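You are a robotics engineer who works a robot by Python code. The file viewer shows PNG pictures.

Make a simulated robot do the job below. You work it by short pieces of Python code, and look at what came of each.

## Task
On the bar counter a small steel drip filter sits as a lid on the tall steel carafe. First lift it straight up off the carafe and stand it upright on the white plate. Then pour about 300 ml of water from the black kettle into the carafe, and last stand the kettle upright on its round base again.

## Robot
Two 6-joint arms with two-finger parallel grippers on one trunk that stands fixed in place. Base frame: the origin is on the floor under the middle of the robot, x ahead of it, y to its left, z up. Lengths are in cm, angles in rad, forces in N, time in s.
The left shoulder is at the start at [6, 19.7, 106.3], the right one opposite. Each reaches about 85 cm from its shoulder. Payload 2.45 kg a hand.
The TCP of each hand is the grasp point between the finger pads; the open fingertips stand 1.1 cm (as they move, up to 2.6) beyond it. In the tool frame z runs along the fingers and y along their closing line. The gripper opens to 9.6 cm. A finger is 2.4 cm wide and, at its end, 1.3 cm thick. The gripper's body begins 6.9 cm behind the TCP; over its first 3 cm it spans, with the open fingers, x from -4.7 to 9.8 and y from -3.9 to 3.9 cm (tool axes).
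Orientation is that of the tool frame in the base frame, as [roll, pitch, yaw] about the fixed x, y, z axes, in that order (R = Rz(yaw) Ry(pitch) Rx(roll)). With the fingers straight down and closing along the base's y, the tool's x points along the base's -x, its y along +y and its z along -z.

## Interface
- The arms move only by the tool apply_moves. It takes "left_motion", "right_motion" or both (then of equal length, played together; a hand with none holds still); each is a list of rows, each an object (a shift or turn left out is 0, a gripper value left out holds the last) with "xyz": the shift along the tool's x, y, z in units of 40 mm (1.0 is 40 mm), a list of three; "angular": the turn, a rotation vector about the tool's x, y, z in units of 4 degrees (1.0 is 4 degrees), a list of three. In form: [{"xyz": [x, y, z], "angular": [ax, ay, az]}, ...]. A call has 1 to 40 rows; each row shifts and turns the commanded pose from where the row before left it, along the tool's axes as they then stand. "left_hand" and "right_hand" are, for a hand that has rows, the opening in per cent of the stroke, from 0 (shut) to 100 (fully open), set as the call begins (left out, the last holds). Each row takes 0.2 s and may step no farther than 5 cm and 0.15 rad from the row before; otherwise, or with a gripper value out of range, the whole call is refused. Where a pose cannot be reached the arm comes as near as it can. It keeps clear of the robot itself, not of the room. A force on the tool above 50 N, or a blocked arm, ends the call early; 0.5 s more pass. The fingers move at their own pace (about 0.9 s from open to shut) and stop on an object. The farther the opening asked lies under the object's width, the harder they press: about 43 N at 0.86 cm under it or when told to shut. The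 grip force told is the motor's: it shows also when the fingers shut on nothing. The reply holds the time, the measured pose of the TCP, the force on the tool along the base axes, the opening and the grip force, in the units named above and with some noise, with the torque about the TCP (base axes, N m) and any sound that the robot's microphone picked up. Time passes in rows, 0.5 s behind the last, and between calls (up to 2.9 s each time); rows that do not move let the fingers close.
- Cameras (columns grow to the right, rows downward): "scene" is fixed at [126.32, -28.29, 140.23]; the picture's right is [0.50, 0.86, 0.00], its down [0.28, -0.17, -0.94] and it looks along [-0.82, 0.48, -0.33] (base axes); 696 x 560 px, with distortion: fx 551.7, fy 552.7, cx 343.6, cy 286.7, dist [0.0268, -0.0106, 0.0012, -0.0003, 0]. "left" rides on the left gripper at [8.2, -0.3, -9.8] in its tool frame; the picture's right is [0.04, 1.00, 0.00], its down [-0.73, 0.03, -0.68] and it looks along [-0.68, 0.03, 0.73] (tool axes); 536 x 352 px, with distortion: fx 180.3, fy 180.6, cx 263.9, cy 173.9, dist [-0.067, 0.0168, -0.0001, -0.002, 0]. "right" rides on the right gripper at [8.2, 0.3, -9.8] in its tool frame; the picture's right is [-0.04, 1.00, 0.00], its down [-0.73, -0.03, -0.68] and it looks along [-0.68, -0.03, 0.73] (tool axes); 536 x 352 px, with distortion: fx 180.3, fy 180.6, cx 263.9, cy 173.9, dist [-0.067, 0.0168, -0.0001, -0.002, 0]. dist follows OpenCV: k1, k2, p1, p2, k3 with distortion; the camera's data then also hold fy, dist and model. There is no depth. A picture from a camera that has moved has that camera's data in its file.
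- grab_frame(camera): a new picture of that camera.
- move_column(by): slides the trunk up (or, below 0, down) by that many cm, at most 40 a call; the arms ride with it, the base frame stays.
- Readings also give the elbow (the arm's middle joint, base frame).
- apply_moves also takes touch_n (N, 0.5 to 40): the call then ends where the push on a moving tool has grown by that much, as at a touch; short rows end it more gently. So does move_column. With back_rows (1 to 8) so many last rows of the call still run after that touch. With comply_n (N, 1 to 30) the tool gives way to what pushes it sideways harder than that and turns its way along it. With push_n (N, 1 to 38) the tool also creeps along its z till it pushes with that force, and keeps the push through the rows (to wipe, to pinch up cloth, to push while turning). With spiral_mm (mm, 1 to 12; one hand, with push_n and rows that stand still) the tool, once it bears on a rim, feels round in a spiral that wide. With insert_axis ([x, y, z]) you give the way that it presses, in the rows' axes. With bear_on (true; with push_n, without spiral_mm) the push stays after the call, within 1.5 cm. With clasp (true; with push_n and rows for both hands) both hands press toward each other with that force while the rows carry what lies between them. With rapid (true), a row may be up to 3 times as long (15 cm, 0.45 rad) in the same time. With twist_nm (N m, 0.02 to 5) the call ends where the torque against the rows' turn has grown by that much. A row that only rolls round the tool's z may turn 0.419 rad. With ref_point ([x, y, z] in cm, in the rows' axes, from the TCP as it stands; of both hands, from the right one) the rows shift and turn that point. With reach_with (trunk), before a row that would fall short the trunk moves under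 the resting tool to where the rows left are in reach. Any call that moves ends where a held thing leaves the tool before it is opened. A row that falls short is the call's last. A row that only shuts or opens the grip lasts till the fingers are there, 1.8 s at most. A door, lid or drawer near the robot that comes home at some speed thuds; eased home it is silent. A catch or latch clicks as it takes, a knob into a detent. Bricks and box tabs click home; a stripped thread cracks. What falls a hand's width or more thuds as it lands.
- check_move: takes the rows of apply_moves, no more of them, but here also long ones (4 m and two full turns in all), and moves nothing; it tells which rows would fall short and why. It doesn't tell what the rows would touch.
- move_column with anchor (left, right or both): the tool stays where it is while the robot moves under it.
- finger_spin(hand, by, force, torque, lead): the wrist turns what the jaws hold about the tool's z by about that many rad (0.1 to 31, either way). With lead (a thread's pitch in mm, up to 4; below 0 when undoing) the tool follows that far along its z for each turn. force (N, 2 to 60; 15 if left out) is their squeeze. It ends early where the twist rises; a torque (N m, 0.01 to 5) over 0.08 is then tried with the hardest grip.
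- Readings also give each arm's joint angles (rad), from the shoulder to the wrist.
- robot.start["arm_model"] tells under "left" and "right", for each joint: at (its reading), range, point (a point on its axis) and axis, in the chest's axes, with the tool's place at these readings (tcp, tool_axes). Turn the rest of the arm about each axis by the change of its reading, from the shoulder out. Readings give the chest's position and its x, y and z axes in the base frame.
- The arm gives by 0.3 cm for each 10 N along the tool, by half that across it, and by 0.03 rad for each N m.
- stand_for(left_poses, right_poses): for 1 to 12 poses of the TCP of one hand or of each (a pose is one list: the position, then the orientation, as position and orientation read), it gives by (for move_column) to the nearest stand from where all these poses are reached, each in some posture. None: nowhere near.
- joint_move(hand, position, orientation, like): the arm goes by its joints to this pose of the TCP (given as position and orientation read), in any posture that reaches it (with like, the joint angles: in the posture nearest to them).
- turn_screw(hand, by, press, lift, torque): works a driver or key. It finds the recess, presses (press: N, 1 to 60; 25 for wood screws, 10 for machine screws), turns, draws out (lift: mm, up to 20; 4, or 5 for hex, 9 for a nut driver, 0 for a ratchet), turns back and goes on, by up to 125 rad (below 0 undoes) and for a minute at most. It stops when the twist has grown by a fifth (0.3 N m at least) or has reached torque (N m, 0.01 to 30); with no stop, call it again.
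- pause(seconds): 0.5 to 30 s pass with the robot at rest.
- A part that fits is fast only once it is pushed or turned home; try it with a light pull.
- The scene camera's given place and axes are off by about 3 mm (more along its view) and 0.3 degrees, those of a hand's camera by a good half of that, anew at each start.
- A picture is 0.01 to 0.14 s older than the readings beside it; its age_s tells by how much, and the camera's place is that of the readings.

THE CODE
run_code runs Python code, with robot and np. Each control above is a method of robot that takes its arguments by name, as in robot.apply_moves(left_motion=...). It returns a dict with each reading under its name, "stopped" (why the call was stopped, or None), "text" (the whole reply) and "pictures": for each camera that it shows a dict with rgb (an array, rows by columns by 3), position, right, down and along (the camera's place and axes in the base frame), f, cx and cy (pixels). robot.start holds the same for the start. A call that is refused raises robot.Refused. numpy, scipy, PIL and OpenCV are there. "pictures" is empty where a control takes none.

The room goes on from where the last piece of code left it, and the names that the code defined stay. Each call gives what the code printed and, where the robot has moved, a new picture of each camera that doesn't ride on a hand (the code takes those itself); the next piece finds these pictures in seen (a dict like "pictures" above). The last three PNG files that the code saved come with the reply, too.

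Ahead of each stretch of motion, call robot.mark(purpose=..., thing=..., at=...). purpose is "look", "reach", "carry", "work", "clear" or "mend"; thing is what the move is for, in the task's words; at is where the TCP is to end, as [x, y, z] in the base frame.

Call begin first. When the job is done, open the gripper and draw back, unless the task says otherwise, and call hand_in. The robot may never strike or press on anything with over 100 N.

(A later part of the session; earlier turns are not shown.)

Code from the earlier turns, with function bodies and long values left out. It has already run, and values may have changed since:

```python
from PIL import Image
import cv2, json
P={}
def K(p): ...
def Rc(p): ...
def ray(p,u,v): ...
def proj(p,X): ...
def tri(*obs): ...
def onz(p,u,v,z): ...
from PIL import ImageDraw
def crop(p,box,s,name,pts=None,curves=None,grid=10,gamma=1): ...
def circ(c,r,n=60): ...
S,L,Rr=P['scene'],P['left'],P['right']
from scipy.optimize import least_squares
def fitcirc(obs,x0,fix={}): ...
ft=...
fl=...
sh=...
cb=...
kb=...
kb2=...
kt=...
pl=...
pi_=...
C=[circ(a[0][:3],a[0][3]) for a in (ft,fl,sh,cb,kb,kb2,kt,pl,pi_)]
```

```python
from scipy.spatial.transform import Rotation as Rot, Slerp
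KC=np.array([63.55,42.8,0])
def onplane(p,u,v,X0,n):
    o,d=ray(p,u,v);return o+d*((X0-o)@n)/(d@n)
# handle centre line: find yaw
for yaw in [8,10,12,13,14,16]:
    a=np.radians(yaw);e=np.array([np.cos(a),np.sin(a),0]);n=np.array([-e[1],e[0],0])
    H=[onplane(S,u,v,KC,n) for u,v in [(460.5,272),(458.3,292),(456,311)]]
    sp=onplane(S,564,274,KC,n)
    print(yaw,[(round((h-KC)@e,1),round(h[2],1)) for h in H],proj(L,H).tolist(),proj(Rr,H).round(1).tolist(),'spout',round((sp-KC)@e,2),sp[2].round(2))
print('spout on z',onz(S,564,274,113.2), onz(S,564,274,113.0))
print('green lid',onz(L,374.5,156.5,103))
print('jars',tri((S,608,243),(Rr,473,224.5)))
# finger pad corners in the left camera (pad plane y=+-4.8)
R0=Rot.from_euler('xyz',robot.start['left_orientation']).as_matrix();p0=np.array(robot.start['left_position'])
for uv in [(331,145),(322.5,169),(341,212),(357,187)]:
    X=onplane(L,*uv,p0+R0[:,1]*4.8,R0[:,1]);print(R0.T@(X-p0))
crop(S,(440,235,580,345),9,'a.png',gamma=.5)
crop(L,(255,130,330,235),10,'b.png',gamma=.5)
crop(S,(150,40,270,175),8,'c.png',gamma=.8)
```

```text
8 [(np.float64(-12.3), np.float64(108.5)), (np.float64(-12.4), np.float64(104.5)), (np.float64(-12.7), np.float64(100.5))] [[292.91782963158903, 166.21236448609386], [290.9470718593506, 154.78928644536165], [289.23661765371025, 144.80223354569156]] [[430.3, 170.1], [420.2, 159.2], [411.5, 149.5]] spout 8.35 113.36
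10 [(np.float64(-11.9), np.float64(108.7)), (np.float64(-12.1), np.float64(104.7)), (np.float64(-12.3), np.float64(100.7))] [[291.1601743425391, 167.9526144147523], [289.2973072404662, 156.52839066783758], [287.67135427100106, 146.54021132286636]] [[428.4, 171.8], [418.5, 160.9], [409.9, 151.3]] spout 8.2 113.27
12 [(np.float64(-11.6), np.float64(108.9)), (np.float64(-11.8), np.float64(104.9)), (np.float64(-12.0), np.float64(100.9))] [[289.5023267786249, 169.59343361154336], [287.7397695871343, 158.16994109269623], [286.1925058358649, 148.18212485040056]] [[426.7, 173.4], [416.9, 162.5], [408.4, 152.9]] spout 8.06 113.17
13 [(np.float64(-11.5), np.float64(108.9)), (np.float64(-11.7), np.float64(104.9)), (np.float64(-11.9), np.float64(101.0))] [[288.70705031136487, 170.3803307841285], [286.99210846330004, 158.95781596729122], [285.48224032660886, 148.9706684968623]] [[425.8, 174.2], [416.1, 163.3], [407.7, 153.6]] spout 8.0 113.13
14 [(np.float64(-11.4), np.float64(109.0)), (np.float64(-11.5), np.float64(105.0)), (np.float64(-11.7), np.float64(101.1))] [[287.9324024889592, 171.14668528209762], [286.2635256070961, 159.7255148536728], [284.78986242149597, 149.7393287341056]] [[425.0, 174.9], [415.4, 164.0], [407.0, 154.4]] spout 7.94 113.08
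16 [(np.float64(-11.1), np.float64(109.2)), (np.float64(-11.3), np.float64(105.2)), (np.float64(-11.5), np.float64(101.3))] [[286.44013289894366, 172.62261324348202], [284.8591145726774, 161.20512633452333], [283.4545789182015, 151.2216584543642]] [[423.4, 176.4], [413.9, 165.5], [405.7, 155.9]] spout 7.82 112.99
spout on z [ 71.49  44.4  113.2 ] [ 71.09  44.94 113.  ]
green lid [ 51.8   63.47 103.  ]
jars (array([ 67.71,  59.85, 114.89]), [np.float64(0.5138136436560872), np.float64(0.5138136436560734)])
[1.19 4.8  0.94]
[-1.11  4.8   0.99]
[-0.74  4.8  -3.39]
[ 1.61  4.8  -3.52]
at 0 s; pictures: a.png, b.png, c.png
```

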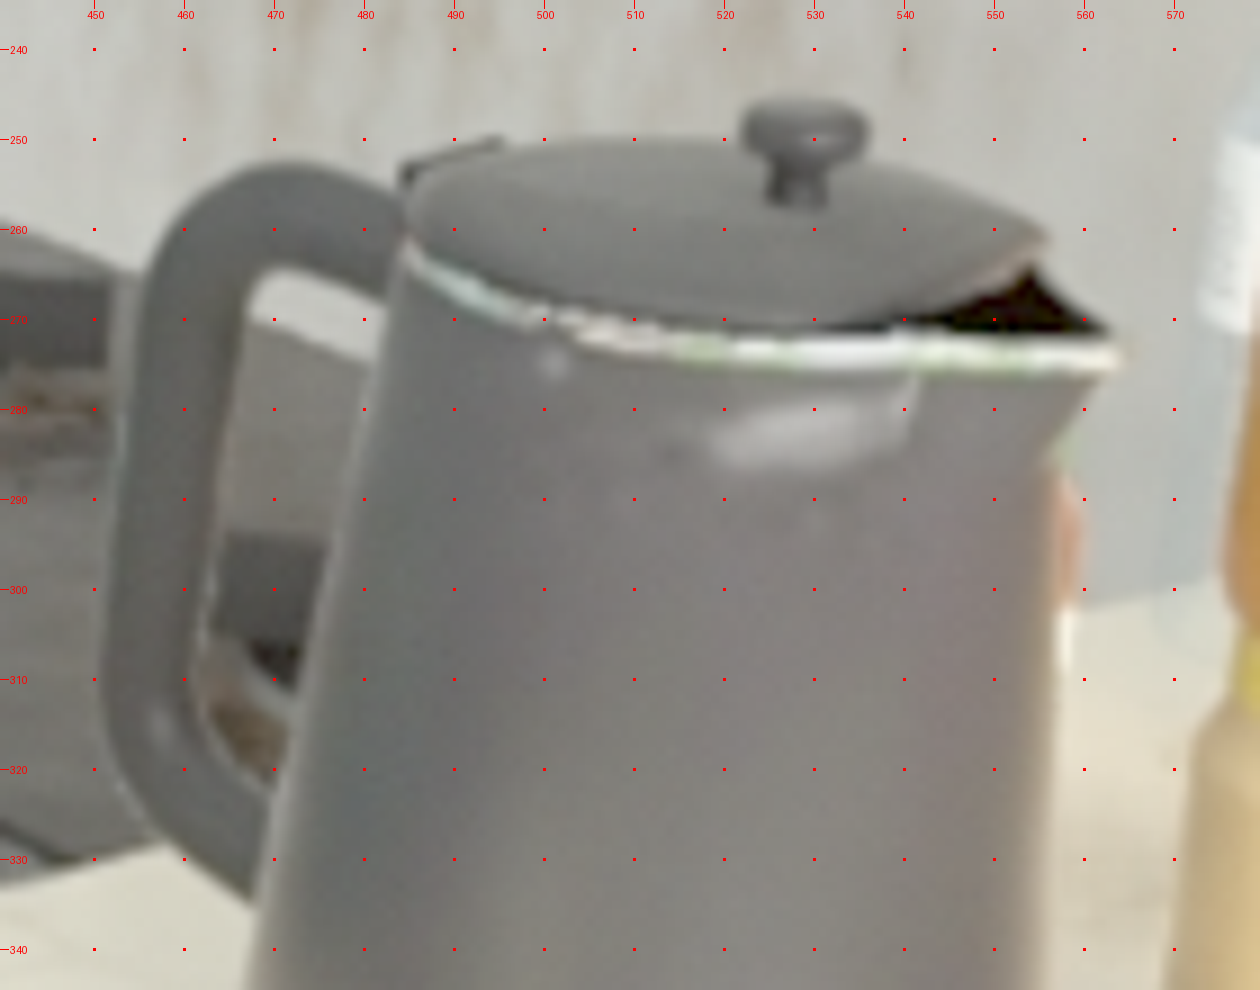

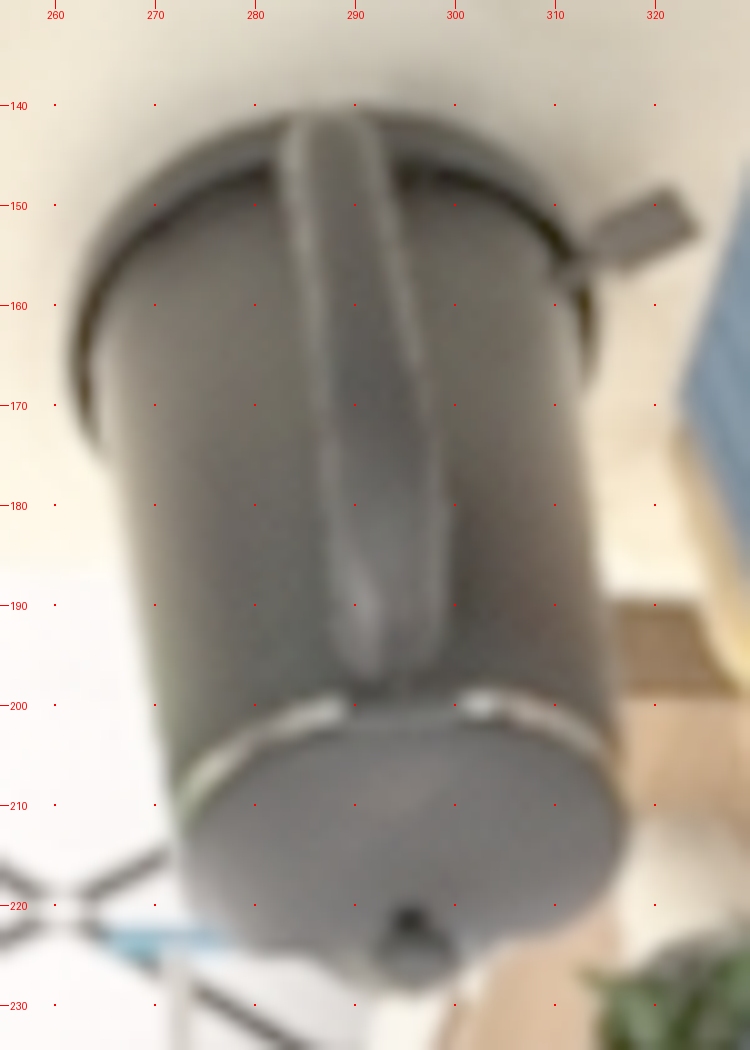

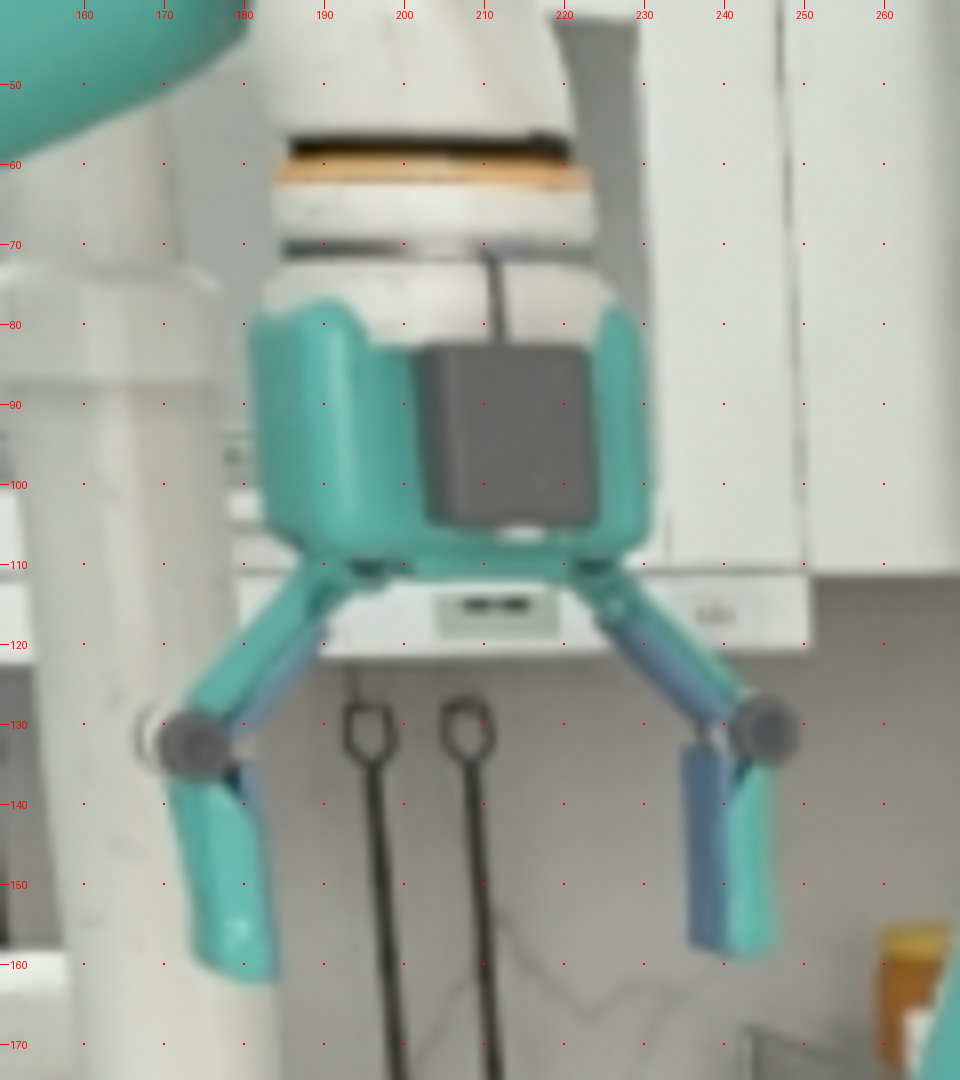

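```python
a=np.radians(9.5);e=np.array([np.cos(a),np.sin(a),0]);n=np.array([-e[1],e[0],0])
for u,v in [(483,263),(476,260),(470,258.5),(464.5,261),(461,268),(460,275),(458,292),(456,311),(458,320),(463,325.5),(468.5,329)]:
    h=onplane(S,u,v,KC,n);print((u,v),round((h-KC)@e,2),h[2].round(2))
AM=robot.start['arm_model']
def fk(side,q,chest):
    m=AM[side];T=np.eye(4);pts=[]
    for i in range(7):
        pts.append(T[:3,:3]@np.array(m['point'][i])+T[:3,3]+chest)
        ax=np.array(m['axis'][i])
        if not ax.any():continue
        R=Rot.from_rotvec(ax/np.linalg.norm(ax)*(q[i]-m['at'][i])).as_matrix();pt=np.array(m['point'][i])
        A=np.eye(4);A[:3,:3]=R;A[:3,3]=pt-R@pt;T=T@A
    return T[:3,:3]@np.array(m['tcp'])+T[:3,3]+chest,T[:3,:3]@np.array(m['tool_axes']).T,pts
def ik(side,p,R,q0,cz=106.08):
    idx=[0,1,3,4,5,6];rg=np.array(AM[side]['range'])[idx];ch=np.array([0,0,cz])
    def res(v):
        q=np.zeros(7);q[idx]=v;pp,RR,_=fk(side,q,ch)
        return np.r_[pp-p,20*Rot.from_matrix(RR@R.T).as_rotvec()]
    r=least_squares(res,np.clip(np.array(q0)[idx],rg[:,0]+1e-4,rg[:,1]-1e-4),bounds=(rg[:,0],rg[:,1]))
    q=np.zeros(7);q[idx]=r.x;return q,np.linalg.norm(r.fun)
def Rz(d):return Rot.from_euler('z',d,degrees=True).as_matrix()
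def Ry(d):return Rot.from_euler('y',d,degrees=True).as_matrix()
DOWN=np.diag([-1.,1,-1])
def tool(yaw,pitch): return Rz(yaw)@Ry(pitch-90)@DOWN
for cz in (106.08,111):
  print('chest',cz)
  q=robot.start['right_joint angles']
  for p in [(52,11,124),(57.6,20.5,113.2),(57.6,20.5,119),(64.5,-2.4,110),(64.5,-2.4,97)]:
    q,er=ik('right',np.array(p),tool(60,50),q,cz);print(p,q,round(er,2),fk('right',q,np.array([0,0,cz]))[2][3])
for pit in (0,30,60,75,90):
  for psi in (-45,-70,-90):
    print('pitch',pit,'psi',psi)
    g=np.array([-11.7,0,108.5]);lip=np.array([8.2,0,113.2])
    q=robot.start['left_joint angles']
    q,er=ik('left',KC+Rz(9.5)@g,tool(9.5,pit),q,111);print('  grasp',q,round(er,2))
    for th in (0,30,55,70,85):
        Rk=Rz(psi)@Ry(th);Lp=np.array([57.6,20.5,111.5+max(0,55-th)*.12])-Rz(psi)@np.array([1.5+max(0,55-th)*.1,0,0])
        q,er=ik('left',Lp+Rk@(g-lip),Rk@tool(0,pit),q,111);print('  ',th,q,round(er,2))
```

```text
(483, 263) -7.16 111.56
(476, 260) -8.73 111.76
(470, 258.5) -10.08 111.75
(464.5, 261) -11.28 110.99
(461, 268) -11.96 109.47
(460, 275) -12.08 108.06
(458, 292) -12.26 104.6
(456, 311) -12.41 100.66
(458, 320) -11.78 98.98
(463, 325.5) -10.5 98.24
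(468.5, 329) -9.16 97.96
chest 106.08
(52, 11, 124) [-0.64  0.53  0.    1.2   0.02  0.99 -0.47] 0.0 [ 21.89 -17.81 135.83]
(57.6, 20.5, 113.2) [-0.66  0.88  0.    1.01  0.01  0.82 -0.46] 0.0 [ 28.18  -9.96 129.57]
(57.6, 20.5, 119) [-0.69  0.92  0.    0.74 -0.    1.05 -0.42] 0.0 [ 28.23  -8.61 128.9 ]
(64.5, -2.4, 110) [-0.23  0.71  0.    1.17  0.24  0.89 -1.  ] 0.0 [ 29.84 -22.49 129.8 ]
(64.5, -2.4, 97) [-0.14  0.83  0.    1.39  0.39  0.59 -1.26] 0.0 [ 32.77 -22.99 126.33]
chest 111
(52, 11, 124) [-0.61  0.51  0.    1.38  0.04  0.82 -0.51] 0.0 [ 21.87 -18.57 140.8 ]
(57.6, 20.5, 113.2) [-0.63  0.89  0.    1.16  0.03  0.67 -0.49] 0.0 [ 28.75 -10.25 134.05]
(57.6, 20.5, 119) [-0.66  0.88  0.    0.98  0.01  0.85 -0.45] 0.0 [ 28.12  -9.85 134.49]
(64.5, -2.4, 110) [-0.19  0.74  0.    1.28  0.28  0.76 -1.09] 0.0 [ 30.66 -22.83 133.82]
(64.5, -2.4, 97) [-0.11  0.91  0.    1.42  0.48  0.5  -1.39] 0.0 [ 34.31 -22.93 129.03]
pitch 0 psi -45
  grasp [ 0.62  0.42  0.    2.38 -0.48 -1.32 -0.19] 0.0
   0 [ 1.09  0.3   0.    2.01 -1.94 -1.6   0.54] 0.0
   30 [ 0.8  -0.04  0.    1.87 -2.28 -1.26  1.16] 0.0
   55 [ 0.32  0.    0.    1.56 -2.86 -1.22  1.9 ] 0.75
   70 [ 0.24  0.16  0.    1.27 -2.86 -1.44  2.04] 6.32
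   85 [ 0.11  0.6   0.    0.47 -2.86 -2.01  2.34] 10.68
pitch 0 psi -70
  grasp [ 0.62  0.42  0.    2.38 -0.48 -1.32 -0.19] 0.0
   0 [ 0.89  0.82  0.    0.95 -2.03 -1.98  1.06] 0.0
   30 [ 0.71  0.55  0.    0.91 -2.42 -1.81  1.28] 0.0
   55 [ 0.36  0.46  0.    0.82 -2.85 -1.75  1.59] 0.0
   70 [ 0.25  0.65  0.    0.37 -2.86 -2.01  1.77] 4.92
   85 [ 0.14  0.67  0.    0.35 -2.86 -2.01  1.88] 10.32
pitch 0 psi -90
  grasp [ 0.62  0.42  0.    2.38 -0.48 -1.32 -0.19] 0.0
   0 [ 0.77  1.1   0.    0.4  -1.92 -2.01  1.37] 7.55
   30 [ 0.61  0.89  0.    0.32 -2.38 -2.01  1.35] 6.21
   55 [ 0.34  0.78  0.    0.28 -2.84 -2.01  1.39] 4.14
   70 [ 0.24  0.74  0.    0.26 -2.86 -2.01  1.47] 6.12
   85 [ 0.15  0.73  0.    0.25 -2.86 -2.01  1.54] 10.67
pitch 30 psi -45
  grasp [ 0.48  0.15  0.    2.24 -0.31 -0.4  -0.15] 0.0
   0 [ 0.95  0.06  0.    1.96 -2.26 -1.25  0.91] 0.0
   30 [ 0.52 -0.05  0.    1.7  -2.86 -1.2   1.7 ] 1.08
   55 [ 0.35  0.13  0.    1.38 -2.86 -1.46  1.94] 10.56
   70 [ 0.19  0.5   0.    0.69 -2.86 -2.01  2.32] 14.83
   85 [ 0.08  0.55  0.    0.68 -2.86 -2.01  2.52] 18.99
pitch 30 psi -70
  grasp [ 0.48  0.15  0.    2.24 -0.31 -0.4  -0.15] 0.0
   0 [ 0.8   0.64  0.    0.95 -2.45 -1.77  1.12] 0.0
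   30 [ 0.53  0.47  0.    0.89 -2.86 -1.71  1.41] 1.29
   55 [ 0.35  0.66  0.    0.41 -2.86 -2.01  1.67] 10.05
   70 [ 0.25  0.64  0.    0.41 -2.86 -2.01  1.78] 15.3
   85 [ 0.14  0.64  0.    0.42 -2.86 -2.01  1.92] 20.68
pitch 30 psi -90
  grasp [ 0.48  0.15  0.    2.24 -0.31 -0.4  -0.15] 0.0
   0 [ 0.68  1.    0.    0.26 -2.43 -2.01  1.24] 6.44
   30 [ 0.47  0.86  0.    0.2  -2.86 -2.    1.25] 4.93
   55 [ 0.34  0.81  0.    0.16 -2.86 -2.01  1.34] 10.19
   70 [ 0.26  0.78  0.    0.15 -2.86 -2.01  1.39] 15.27
   85 [ 0.17  0.76  0.    0.15 -2.86 -2.01  1.44] 20.6
pitch 60 psi -45
  grasp [ 0.34  0.21  0.    1.84 -0.41  0.49  0.04] 0.0
   0 [ 0.64 -0.03  0.    1.86  0.28  1.05 -1.6 ] 0.0
   30 [ 0.16  0.1   0.    1.51 -0.35  1.48 -0.92] 0.0
   55 [-0.13  0.47  0.    1.02 -0.65  2.01 -0.78] 0.22
   70 [-0.25  0.52  0.    1.04 -0.84  2.01 -0.76] 5.5
   85 [-0.34  0.61  0.    1.01 -1.04  2.01 -0.82] 10.38
pitch 60 psi -70
  grasp [ 0.34  0.21  0.    1.84 -0.41  0.49  0.04] 0.0
   0 [ 0.61  0.48  0.    1.05  0.22  1.55 -1.86] 0.0
   30 [ 0.24  0.44  0.    0.95 -0.34  1.66 -1.51] 0.0
   55 [-0.09  0.61  0.    0.76 -0.79  1.92 -1.33] 0.0
   70 [-0.24  0.69  0.    0.73 -1.05  2.01 -1.31] 1.67
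   85 [-0.36  0.74  0.    0.8  -1.28  2.01 -1.29] 4.37
pitch 60 psi -90
  grasp [ 0.34  0.21  0.    1.84 -0.41  0.49  0.04] 0.0
   0 [ 0.52  0.93  0.    0.23  0.18  1.92 -2.01] 4.07
   30 [ 0.23  0.84  0.    0.23 -0.37  1.9  -1.96] 1.96
   55 [-0.08  0.85  0.    0.28 -0.85  1.93 -1.84] 0.0
   70 [-0.24  0.82  0.    0.44 -1.11  1.92 -1.73] 0.0
   85 [-0.37  0.87  0.    0.53 -1.36  1.97 -1.65] 0.0
pitch 75 psi -45
  grasp [ 0.3   0.33  0.    1.58 -0.37  0.89 -0.  ] 0.0
   0 [ 0.46 -0.01  0.    1.81 -0.07  1.1  -1.26] 0.0
   30 [ 0.05  0.21  0.    1.44 -0.54  1.66 -0.81] 0.0
   55 [-0.17  0.49  0.    1.15 -0.81  2.01 -0.74] 2.84
   70 [-0.27  0.54  0.    1.16 -0.99  2.01 -0.77] 8.15
   85 [-0.34  0.64  0.    1.11 -1.23  2.01 -0.92] 12.8
pitch 75 psi -70
  grasp [ 0.3   0.33  0.    1.58 -0.37  0.89 -0.  ] 0.0
   0 [ 0.49  0.44  0.    1.11 -0.05  1.47 -1.72] 0.0
   30 [ 0.13  0.45  0.    1.02 -0.61  1.66 -1.4 ] 0.0
   55 [-0.15  0.65  0.    0.84 -1.02  1.96 -1.29] 0.0
   70 [-0.27  0.7   0.    0.88 -1.25  2.01 -1.27] 2.26
   85 [-0.36  0.77  0.    0.91 -1.47  2.01 -1.3 ] 5.24
pitch 75 psi -90
  grasp [ 0.3   0.33  0.    1.58 -0.37  0.89 -0.  ] 0.0
   0 [ 0.42  0.92  0.    0.23 -0.09  1.87 -2.03] 2.48
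   30 [ 0.13  0.87  0.    0.23 -0.64  1.87 -1.96] 0.32
   55 [-0.14  0.7   0.    0.75 -1.06  1.75 -1.6 ] 0.0
   70 [-0.28  0.75  0.    0.79 -1.31  1.85 -1.53] 0.0
   85 [-0.38  0.82  0.    0.83 -1.54  1.95 -1.49] 0.0
pitch 90 psi -45
  grasp [ 0.28  0.5   0.    1.26 -0.35  1.29 -0.03] 0.0
   0 [ 0.3   0.06  0.    1.75 -0.35  1.24 -0.99] 0.0
   30 [-0.02  0.33  0.    1.39 -0.7   1.83 -0.74] 0.0
   55 [-0.2   0.51  0.    1.28 -0.96  2.01 -0.72] 5.58
   70 [-0.28  0.56  0.    1.28 -1.16  2.01 -0.82] 10.79
   85 [-0.33  0.68  0.    1.16 -1.45  2.01 -1.08] 14.98
pitch 90 psi -70
  grasp [ 0.28  0.5   0.    1.26 -0.35  1.29 -0.03] 0.0
   0 [ 0.36  0.42  0.    1.19 -0.33  1.42 -1.55] 0.0
   30 [ 0.04  0.49  0.    1.1  -0.85  1.7  -1.28] 0.0
   55 [-0.18  0.7   0.    0.94 -1.23  2.01 -1.23] 0.0
   70 [-0.28  0.71  0.    1.04 -1.44  2.01 -1.23] 3.32
   85 [-0.34  0.8   0.    1.   -1.67  2.01 -1.34] 6.44
pitch 90 psi -90
  grasp [ 0.28  0.5   0.    1.26 -0.35  1.29 -0.03] 0.0
   0 [ 0.33  0.93  0.    0.23 -0.35  1.83 -2.02] 0.74
   30 [ 0.05  0.69  0.    0.74 -0.87  1.62 -1.72] 0.0
   55 [-0.19  0.68  0.    0.98 -1.29  1.73 -1.44] 0.0
   70 [-0.29  0.74  0.    1.   -1.52  1.86 -1.39] 0.0
   85 [-0.37  0.82  0.    1.02 -1.74  1.99 -1.38] 0.0
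at 0 s; pictures: none, as the robot has not moved
```

```python
from scipy.interpolate import CubicSpline, PchipInterpolator
def meas(r,s): return np.array(r[s+'_position']),Rot.from_euler('xyz',r[s+'_orientation']).as_matrix()
CMD={s:meas(robot.start,s) for s in ('left','right')}
def torows(start,poses):
    p,R=start;rows=[]
    for q,Q in poses:
        rows.append({'xyz':(R.T@(q-p)/4).tolist(),'angular':(np.degrees(Rot.from_matrix(R.T@Q).as_rotvec())/4).tolist()});p,R=q,Q
    return rows
def timed(fn,vmax=3.5,wmax=0.12,ramp=2,N=400):
    # fn(s in 0..1)->(p,R); even pace with eased ends
    ss=np.linspace(0,1,N);ps=[fn(s) for s in ss]
    c=[0]
    for (p,R),(q,Q) in zip(ps[:-1],ps[1:]):
        c.append(c[-1]+max(np.linalg.norm(q-p)/vmax,Rot.from_matrix(R.T@Q).magnitude()/wmax,1e-9))
    c=np.array(c);n=1
    while True:
        w=np.array([min(1,(i+1)/(ramp+1),(n-i)/(ramp+1)) for i in range(n)])
        if w.sum()>=c[-1]:break
        n+=1
    t=np.cumsum(w)/w.sum()*c[-1]
    return [fn(float(np.interp(x,c,ss))) for x in t]
def bez(pts,s):
    pts=[np.array(p,float) for p in pts]
    while len(pts)>1: pts=[a*(1-s)+b*s for a,b in zip(pts[:-1],pts[1:])]
    return pts[0]
def curve(start,ctrl,R1,rs=(0,1)):
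    p0,R0=start;rv=Rot.from_matrix(R0.T@R1).as_rotvec()
    def fn(s):
        u=np.clip((s-rs[0])/(rs[1]-rs[0]),0,1)
        return bez([p0]+list(ctrl),s),R0@Rot.from_rotvec(rv*u).as_matrix()
    return fn
def show(r,s):
    print('t',r['time'],'stopped',r['stopped'])
    for k in ('position','orientation','ft_force','moment','grip_width','grip_force','joint angles'):print(' ',k,r[s+'_'+k])
    print('  chest',r['chest position'])
    for l in r['text'].split('\n'):
        if not l.startswith(('left_','right_','time','chest','trunk')):print('  >',l)
def go(s,poses,hand=None,quiet=False,**kw):
    global last
    rows=torows(CMD[s],poses);a={s+'_motion':rows}
    if hand is not None:a[s+'_hand']=hand
    r=robot.apply_moves(**a,**kw);last=r
    CMD[s]=poses[-1] if not r['stopped'] else meas(r,s)
    p,R=meas(r,s)
    if not quiet or r['stopped']:
        show(r,s);print('  err',p-poses[-1][0],np.degrees(Rot.from_matrix(R@poses[-1][1].T).as_rotvec()),'rows',len(rows))
    return r
FG=np.array([57.6,20.5,113.2]);RF=tool(60,50)
pre=FG-RF[:,2]*8
poses=timed(curve(CMD['right'],[(42,4,130),pre-RF[:,2]*7,pre],RF,(0,.95)))
print(len(poses));print(robot.check_move(right_motion=torows(CMD['right'],poses))['text'])
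```

```text
13
every row is in reach
at 0 s; pictures: scene
```

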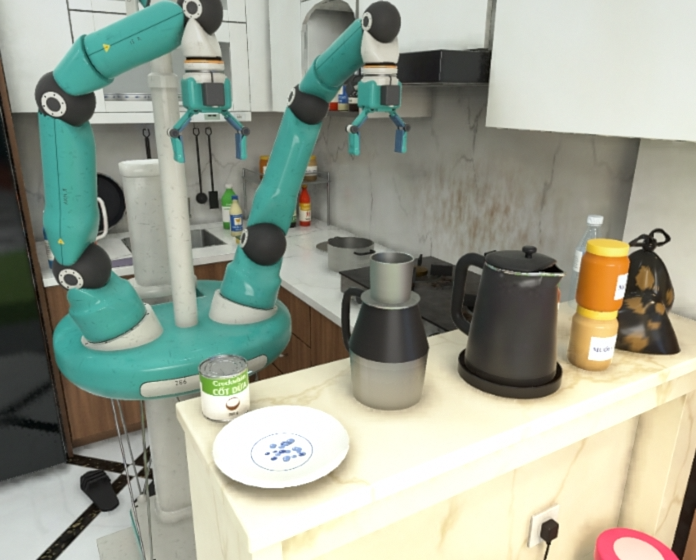

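```python
robot.mark(purpose='reach',thing='steel drip filter',at=FG.tolist())
r=go('right',poses,hand=100)
R1=robot.grab_frame(camera='right')['pictures']['right']
crop(R1,(150,100,380,270),6,'a.png',gamma=.8,curves=C[:4])
```

```text
t 3.1 stopped None
  position [54.9, 16.31, 119.36]
  orientation [-3.141, 0.698, -2.099]
  ft_force [0.1, 0.6, 0.0]
  moment [0.01, 0.0, -0.02]
  grip_width 9.6
  grip_force 0.1
  joint angles [-0.661, 0.703, 0.0, 1.096, 0.005, 0.915, -0.445]
  chest [0.01, -0.02, 106.08]
  > right joints allow a turn about the tool's z of: [3.316, -2.443]
  err [-0.13  0.26  0.03] [-0.02 -0.02 -0.29] rows 13
at 3 s; pictures: scene, a.png
```

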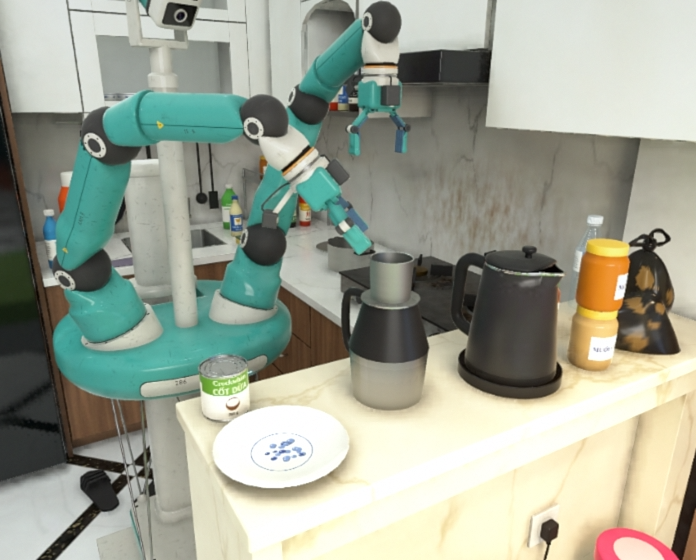

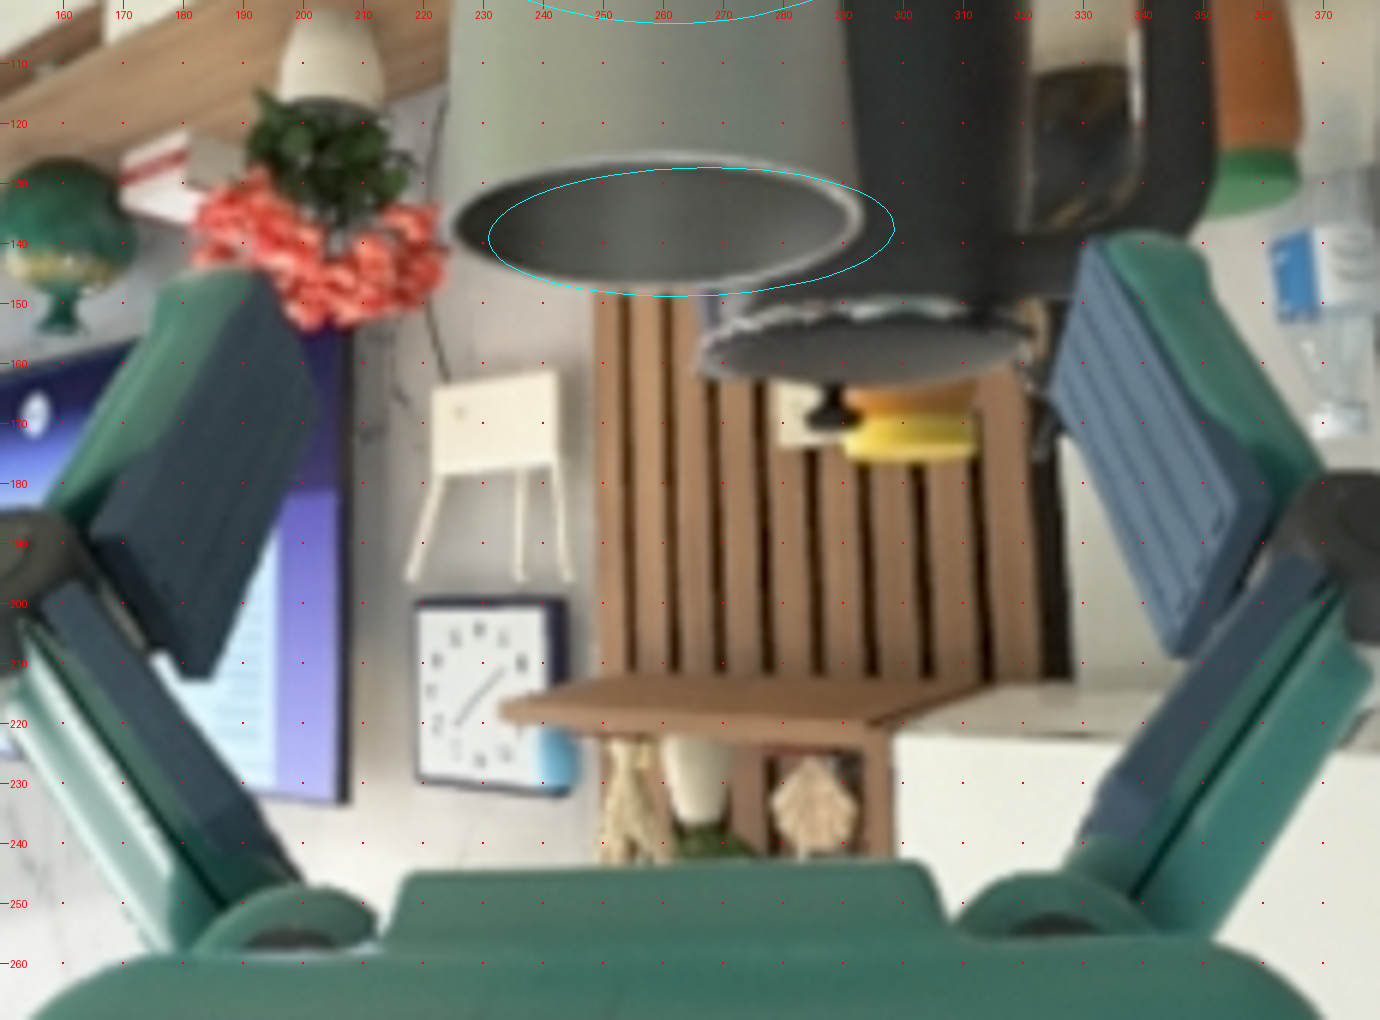

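```python
S1=seen['scene']
L1=robot.grab_frame(camera='left')['pictures']['left']
crop(R1,(180,0,380,180),7,'a.png',gamma=.7)
crop(R1,(140,130,390,270),6,'b.png',gamma=.7)
crop(L1,(140,130,400,270),6,'c.png',gamma=.7)
print({k:v for k,v in R1.items() if k!='rgb'})
```

```text
{'position': array([ 48.49,   5.55, 121.59]), 'right': array([-0.85,  0.53,  0.03]), 'down': array([0.09, 0.09, 0.99]), 'along': array([ 0.52,  0.84, -0.13]), 'f': 180.3, 'cx': 263.9, 'cy': 173.9, 'fy': 180.6, 'dist': array([-0.07,  0.02, -0.  , -0.  ,  0.  ]), 'model': 'radial', 'age_s': 0.04}
at 3 s; pictures: a.png, b.png, c.png
```

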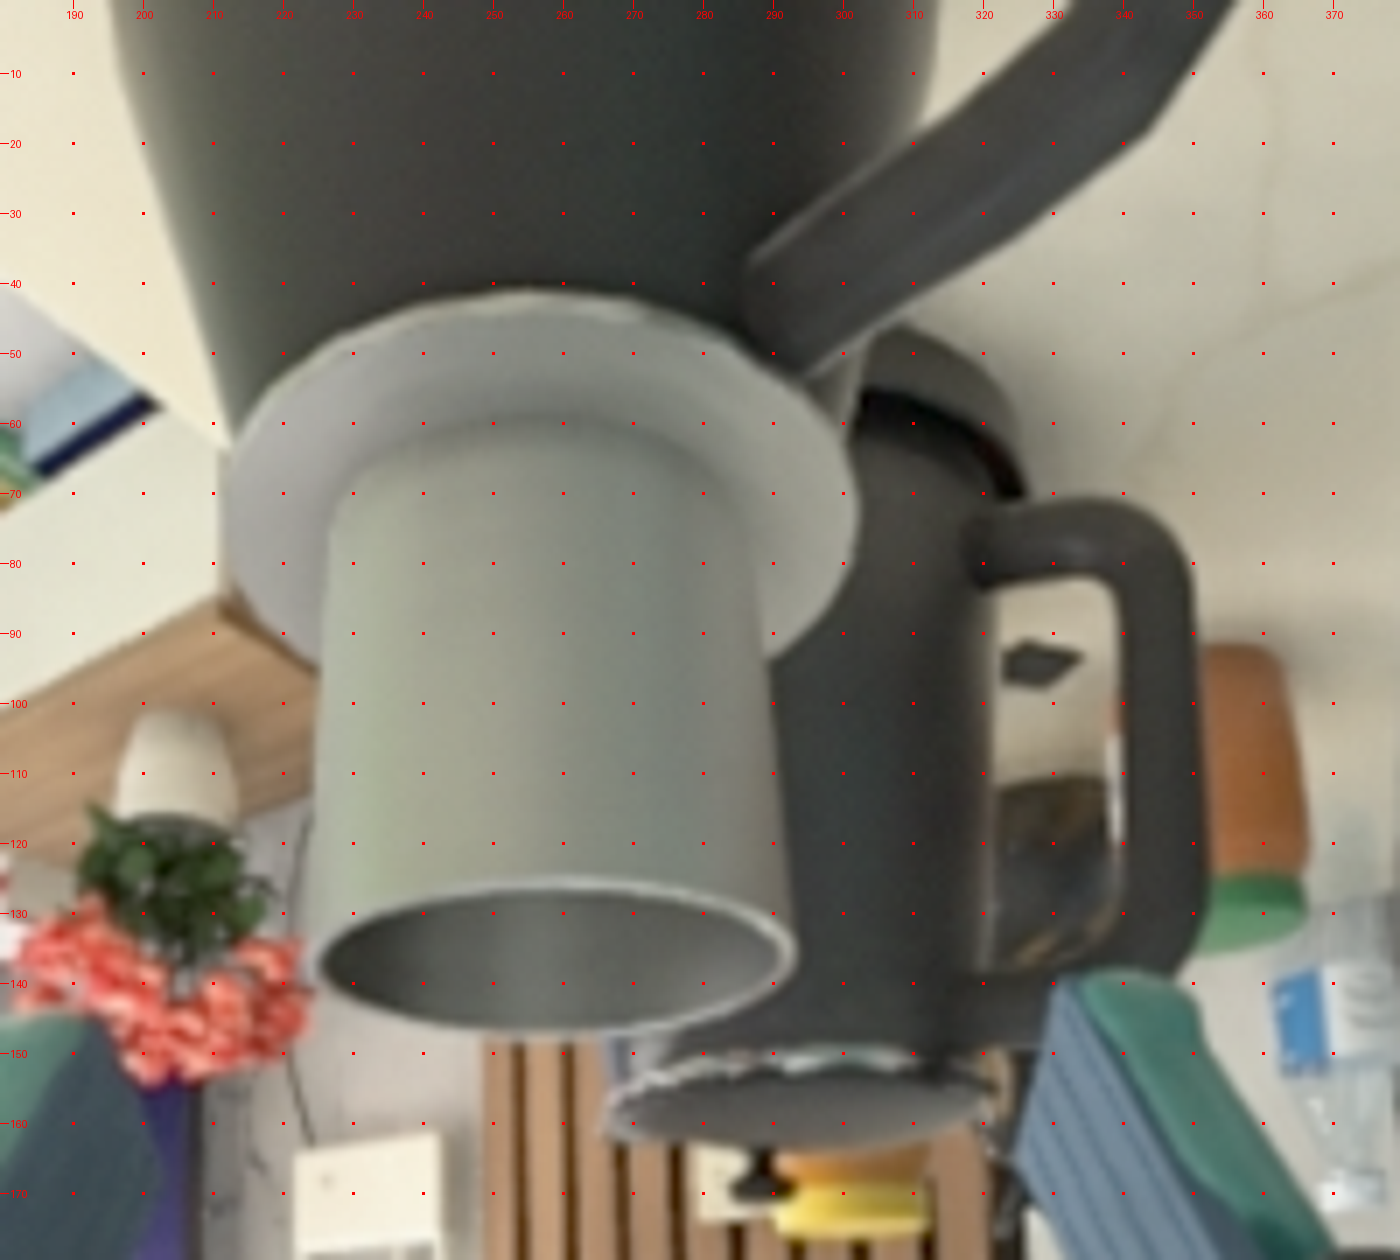

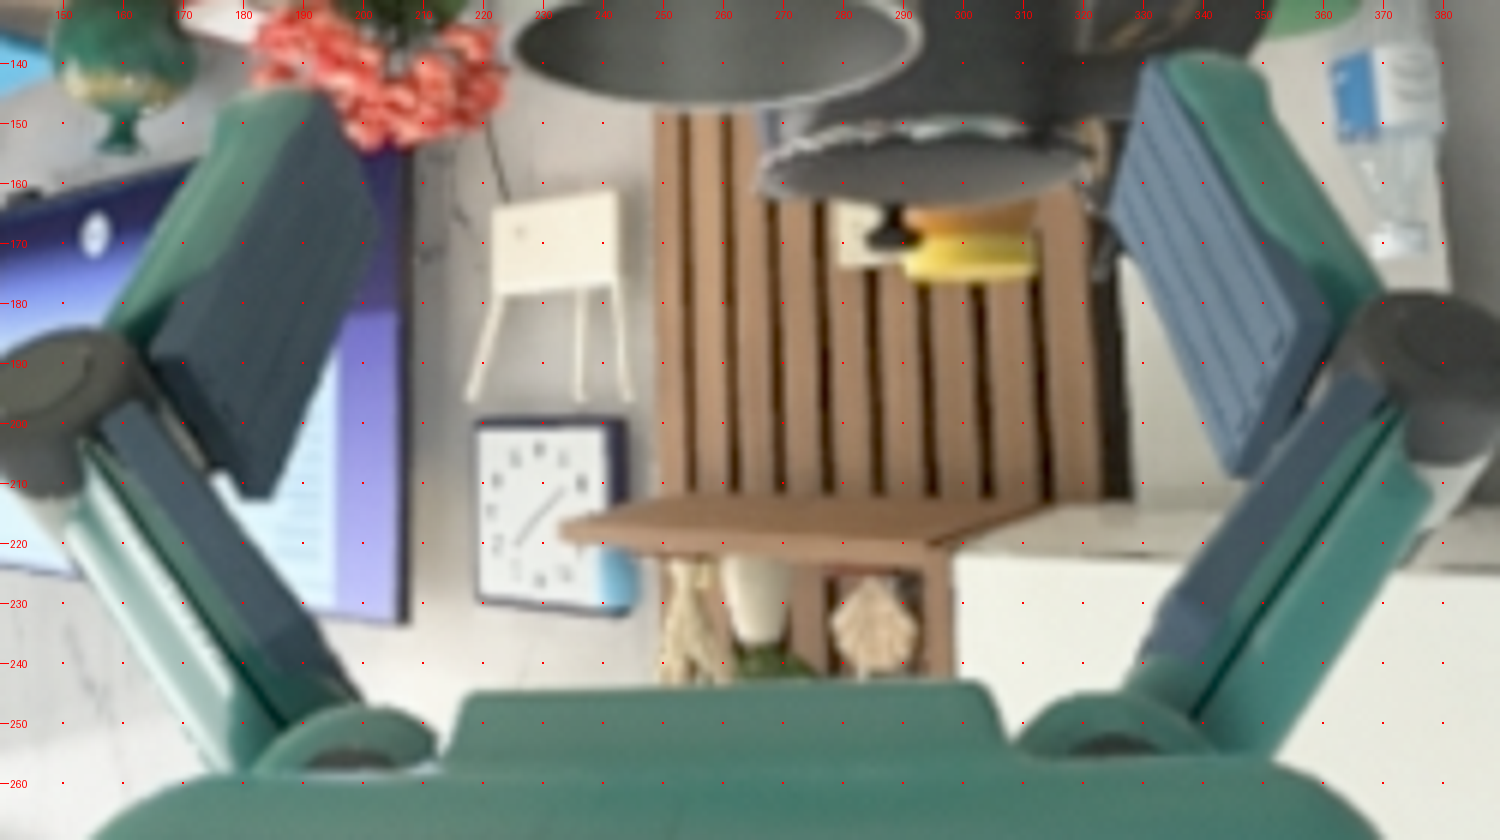

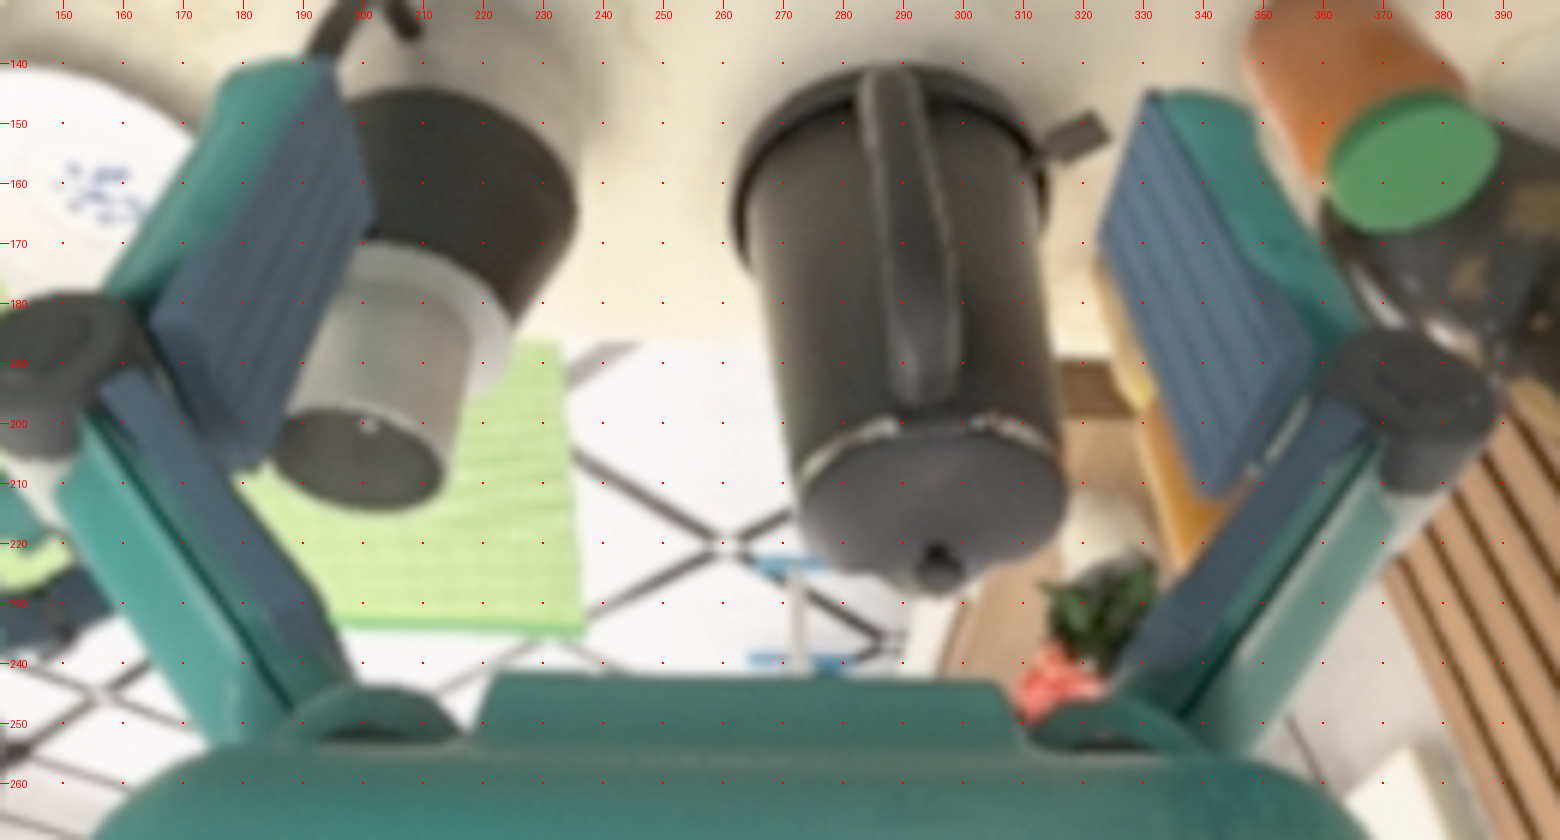

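```python
def adj(p,d):
    q=dict(p);M=Rc(p).T
    q['position']=p['position']+M@d[:3];M2=M@Rot.from_rotvec(np.radians(d[3:])).as_matrix()
    q['right'],q['down'],q['along']=M2.T;return q
def intool(p,pose):
    q=dict(p);t,R=pose
    q['position']=R.T@(p['position']-t)
    for k in('right','down','along'):q[k]=R.T@p[k]
    return q
def fproj(p,X):
    Y=(np.atleast_2d(X)-p['position'])@Rc(p).T;x=Y[:,0]/Y[:,2];y=Y[:,1]/Y[:,2];k1,k2,p1,p2,k3=p['dist'];r2=x*x+y*y;g=1+k1*r2+k2*r2*r2
    return np.c_[p['f']*(x*g+2*p1*x*y+p2*(r2+2*x*x))+p['cx'],p['fy']*(y*g+p1*(r2+2*y*y)+2*p2*x*y)+p['cy']]
def cdist(q,pts):
    out=[];a=q[:-1];b=q[1:];d=b-a;l=(d**2).sum(1)+1e-12
    for t in np.array(pts,float):
        s=np.clip(((t-a)*d).sum(1)/l,0,1);v=t-(a+s[:,None]*d);i=np.argmin((v**2).sum(1))
        out.append(np.linalg.norm(v[i])*np.sign(d[i,0]*v[i,1]-d[i,1]*v[i,0]))
    return out
TL=intool(L,meas(robot.start,'left'));TR=intool(Rr,meas(robot.start,'right'))
print(TL['position'],TR['position'],intool(R1,meas(last,'right'))['position'])
V={'S':(S,0),'L':(L,1),'R':(Rr,2),'R1':(R1,2),'TL':(TL,1),'TR':(TR,2)}
AX={'fil':[57.8,20.3],'car':[57.8,20.3],'ket':[63.55,42.8],'pla':[64.5,-2.4]}
CI={
'ft':('fil',115.9,3.37,{'S':[(369.3,257.5),(413.7,258),(391,251.5),(392,263.8)],'L':[(184.5,204.5),(214,208),(197,197.3),(202,215.4)],'R':[(335.3,215)],'R1':[(223.4,137),(293.3,135),(259,124.5),(257,147.7),(240,127),(280,126.5),(280,144.7),(235,145)]}),
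'fl':('fil',109.4,4.85,{'S':[(360.3,298),(420,298),(391,307.5),(370,304.5),(410,305)],'L':[(200,169.9),(210,171.2),(220,177.7),(224.7,187),(220,195)],'R':[(322.7,194),(326,186),(327,201.5)],'R1':[(211,74),(302.2,73),(256,42.3),(230,48.5),(284,49.3),(220,92),(293,91.3)]}),
'sh':('car',101.2,6.6,{'S':[(349,347),(428.5,347),(392,362.3),(370,359),(415,358.5)],'L':[(210,144.2),(220,146),(230,153.5),(235.7,165),(200,145.5)],'R':[(309.7,172),(314,162.5),(322,156.5)],'R1':[(195.5,3),(313.5,3)]}),
'kb':('ket',94.5,8.8,{'S':[(458,359),(561.5,370),(525,386.8),(490,381.5),(470,373),(550,382.5),(463,349.5)],'L':[(261.5,165),(314.3,163)],'R1':[(305,55),(320,61.5)]}),
'kb2':('ket',92.2,8.8,{'S':[(457.5,369),(523,398.3),(490,393),(550,393.5),(470,385)],'L':[(288,140.5),(270,147.5),(305,146)],'R':[(395,143.3),(380,146.5),(368,154.5)],'R1':[(310,46.5),(320,53)]}),
'kt':('ket',113.2,5.9,{'S':[(484,261),(500,270),(520,273),(535,273.3)],'L':[(272.5,210),(280,202.5),(302,199.5),(312,203.5),(317,211)],'R':[(398,218),(405,210),(415,204),(437,200.7),(446.3,208)],'R1':[(298,150.7),(321,155)]}),
'pl':('pla',94.1,9.5,{'S':[(212.3,450),(349,443),(285,404.5),(273,487.7),(230,477.5),(330,470),(325,413),(230,419)],'L':[(123.5,155),(143,140.5),(165,146.5),(135,175)],'R':[(230,171),(284.5,172),(262,152),(277,184.5)]}),
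'pi':('pla',92.7,4.3,{'S':[(250.5,453),(312,449),(284,432.5),(278,470.3)],'R':[(245,171),(269.5,171),(257.5,180),(257,162.5)]}),
}
PT={'corner':([43.4,-11.6,92],{'S':(175.5,403.5),'L':(96.5,99),'R':(219.5,114)}),
'knob':([64.9,43.2,115.7],{'S':(529,249),'L':(295.7,225),'R':(425.5,224.7),'R1':(288.3,169.3)}),
'can':([49.7,-5.3,99.9],{'S':(223,365.7),'L':(111.5,134.5),'R':(241.7,148)}),
'green':([51.8,63.5,103],{'L':(374.7,157.5),'R':(497,157)})}
SY={'B':([-1.15,4.8,1],{'TL':[(322.5,169),(202,165.5)],'TR':[(324.3,165),(203,168.5)]}),
'A':([1.15,4.8,1],{'TL':[(330.5,145),(194.7,140.3)],'TR':[(330.7,140.3),(194.3,145)]}),
'C':([-1,4.8,-3.4],{'TL':[(340.3,212.5),(183.5,208.3)],'TR':[(344.5,208.7),(184.5,212.5)]}),
'P':([1.5,1.8,-7],{'TL':[(306,243.3),(222,241.3)],'TR':[(303,242.7),(217,244.7)]})}
def bundle():
    x0=[0.]*18;ix={}
    for k,v in AX.items():ix[k]=len(x0);x0+=list(v)
    for k,v in CI.items():ix[k]=len(x0);x0+=[v[1],v[2]]
    for k,v in {**PT,**SY}.items():ix[k]=len(x0);x0+=list(v[0])
    def res(x):
        cam={k:adj(p,x[6*i:6*i+6]) for k,(p,i) in V.items()}
        o=list(x[:6]/np.array([.3,.3,.6,.3,.3,.3]))+list(x[6:18]/.17)
        for k,(ax,_,_,ob) in CI.items():
            c=circ([x[ix[ax]],x[ix[ax]+1],x[ix[k]]],x[ix[k]+1],120)
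            for v,pts in ob.items():o+=list(np.array(cdist(fproj(cam[v],c),pts))/.5)
        for k,(_,ob) in PT.items():
            for v,t in ob.items():o+=list((fproj(cam[v],x[ix[k]:ix[k]+3])[0]-t)/.7)
        for k,(_,ob) in SY.items():
            X=x[ix[k]:ix[k]+3]
            for v,t in ob.items():o+=list(((fproj(cam[v],[X,X*[1,-1,1]])-t)/.6).ravel())
            if k!='P':o.append((X[1]-4.82)/.05)
        o.append((x[ix['A']]+x[ix['B']])/.15)
        return np.array(o)
    r=least_squares(res,np.array(x0),loss='soft_l1');x=r.x
    print('rms',np.sqrt(np.mean(r.fun**2)));print(x[:18].reshape(3,6))
    for k in ix:print(k,x[ix[k]:ix[k]+(2 if k in AX or k in CI else 3)])
    return x,ix
X,IX=bundle()
```

```text
[ 8.07 -0.27 -9.72] [ 8.13  0.44 -9.82] [ 8.16  0.11 -9.76]
rms 0.909950041365177
[[-0.09  0.01 -0.17 -0.11  0.02 -0.31]
 [-0.01  0.27 -0.51 -0.04 -0.1   0.  ]
 [-0.03  0.23 -0.24 -0.19 -0.03  0.13]]
fil [58.11 20.15]
car [58.08 20.11]
ket [63.85 42.75]
pla [64.95 -2.55]
ft [116.01   3.48]
fl [109.44   4.81]
sh [101.09   6.6 ]
kb [94.62  8.86]
kb2 [92.43  8.87]
kt [113.36   6.01]
pl [94.19  9.52]
pi [92.68  4.31]
corner [ 43.69 -11.94  91.87]
knob [ 65.11  43.1  115.94]
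can [49.91 -5.56 99.97]
green [ 51.95  63.31 104.  ]
B [-1.14  4.82  0.62]
A [1.18 4.83 0.57]
C [-0.81  4.82 -3.81]
P [ 1.86  1.57 -7.14]
at 3 s; pictures: none, as the robot has not moved
```

```python
def still(s,n=12,cam=None):
    rs=[robot.grab_frame(camera=cam or s) for _ in range(n)]
    return rs
rs=still('right')
print(rs[0].keys())
print(np.array([r['pictures']['right']['position'] for r in rs]))
print(rs[0]['text'])
```

```text
dict_keys(['stopped', 'text', 'taken', 'pictures'])
[[ 48.49   5.55 121.59]
 [ 48.49   5.55 121.59]
 [ 48.49   5.55 121.59]
 [ 48.49   5.55 121.59]
 [ 48.49   5.55 121.59]
 [ 48.49   5.55 121.59]
 [ 48.49   5.55 121.59]
 [ 48.49   5.55 121.59]
 [ 48.49   5.55 121.59]
 [ 48.49   5.55 121.59]
 [ 48.49   5.55 121.59]
 [ 48.49   5.55 121.59]]
taken
at 3 s; pictures: none, as the robot has not moved
```

```python
TL['position']=np.array([8.2,-.3,-9.8]);TR['position']=np.array([8.2,.3,-9.8])
X,IX=bundle()
def campose(p,s,R): return p['position']-R@np.array([8.2,-.3 if s=='left' else .3,-9.8])
def fkr(r,s): return fk(s,r[s+'_joint angles'],np.array(r['chest position']))[:2]
print('cmd',CMD['right'][0],'meas',meas(last,'right')[0],'cam',campose(R1,'right',meas(last,'right')[1]),'fk',fkr(last,'right')[0])
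print('start',meas(robot.start,'right')[0],campose(Rr,'right',meas(robot.start,'right')[1]),fkr(robot.start,'right')[0])
```

```text
rms 0.8988936913023962
[[-0.03 -0.01  0.24 -0.09  0.   -0.32]
 [ 0.03  0.24 -0.34 -0.02 -0.13 -0.  ]
 [ 0.11  0.22 -0.19 -0.17 -0.04  0.1 ]]
fil [58.   20.22]
car [57.98 20.18]
ket [63.72 42.72]
pla [64.84 -2.41]
ft [116.01   3.47]
fl [109.47   4.8 ]
sh [101.15   6.58]
kb [94.71  8.83]
kb2 [92.51  8.83]
kt [113.37   5.98]
pl [94.26  9.49]
pi [92.77  4.3 ]
corner [ 43.66 -11.77  91.96]
knob [ 64.98  43.07 115.94]
can [ 49.86  -5.41 100.03]
green [ 51.79  63.05 104.15]
B [-1.12  4.83  0.71]
A [1.21 4.84 0.66]
C [-0.77  4.82 -3.74]
P [ 1.91  1.56 -7.08]
cmd [ 55.03  16.05 119.33] meas [ 54.9   16.31 119.36] cam [ 55.09  16.26 119.35] fk [ 54.95  16.12 119.43]
start [ 30.32   1.02 129.99] [ 30.39   1.16 130.01] [ 30.23   1.09 130.12]
at 3 s; pictures: none, as the robot has not moved
```

```python
CMD['right']=(np.array([55.03,16.2,119.37]),CMD['right'][1])
FG=np.array([57.96,20.19,113.2])
robot.mark(purpose='reach',thing='steel drip filter',at=FG.tolist())
r=go('right',timed(curve(CMD['right'],[FG-RF[:,2]*5,FG],RF),vmax=2.2))
if not r['stopped']:
    r=go('right',[CMD['right']],hand=65)
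R2=robot.grab_frame(camera='right')['pictures']['right']
crop(R2,(150,60,380,270),5,'a.png',gamma=.8)
crop(robot.grab_frame(camera='scene')['pictures']['scene'],(280,180,480,420),4,'b.png',gamma=.8)
```

```text
t 5.3 stopped None
  position [57.96, 20.26, 113.15]
  orientation [-3.141, 0.697, -2.101]
  ft_force [0.2, -1.1, -0.1]
  moment [0.01, 0.0, -0.02]
  grip_width 9.6
  grip_force 0.1
  joint angles [-0.653, 0.881, 0.0, 1.002, 0.012, 0.829, -0.456]
  chest [0.03, -0.0, 106.08]
  > right joints allow a turn about the tool's z of: [3.491, -2.443]
  err [ 0.    0.07 -0.05] [-0.07  0.01 -0.4 ] rows 6
t 6.0 stopped None
  position [57.93, 20.28, 113.32]
  orientation [3.138, 0.698, -2.096]
  ft_force [-0.8, -0.4, 1.1]
  moment [0.08, 0.03, 0.04]
  grip_width 6.3
  grip_force 3.3
  joint angles [-0.653, 0.883, 0.0, 0.997, 0.017, 0.836, -0.464]
  chest [0.02, 0.01, 106.08]
  > right joints allow a turn about the tool's z of: [3.491, -2.443]
  err [-0.03  0.09  0.12] [0.07 0.14 0.04] rows 1
at 6 s; pictures: scene, a.png, b.png
```

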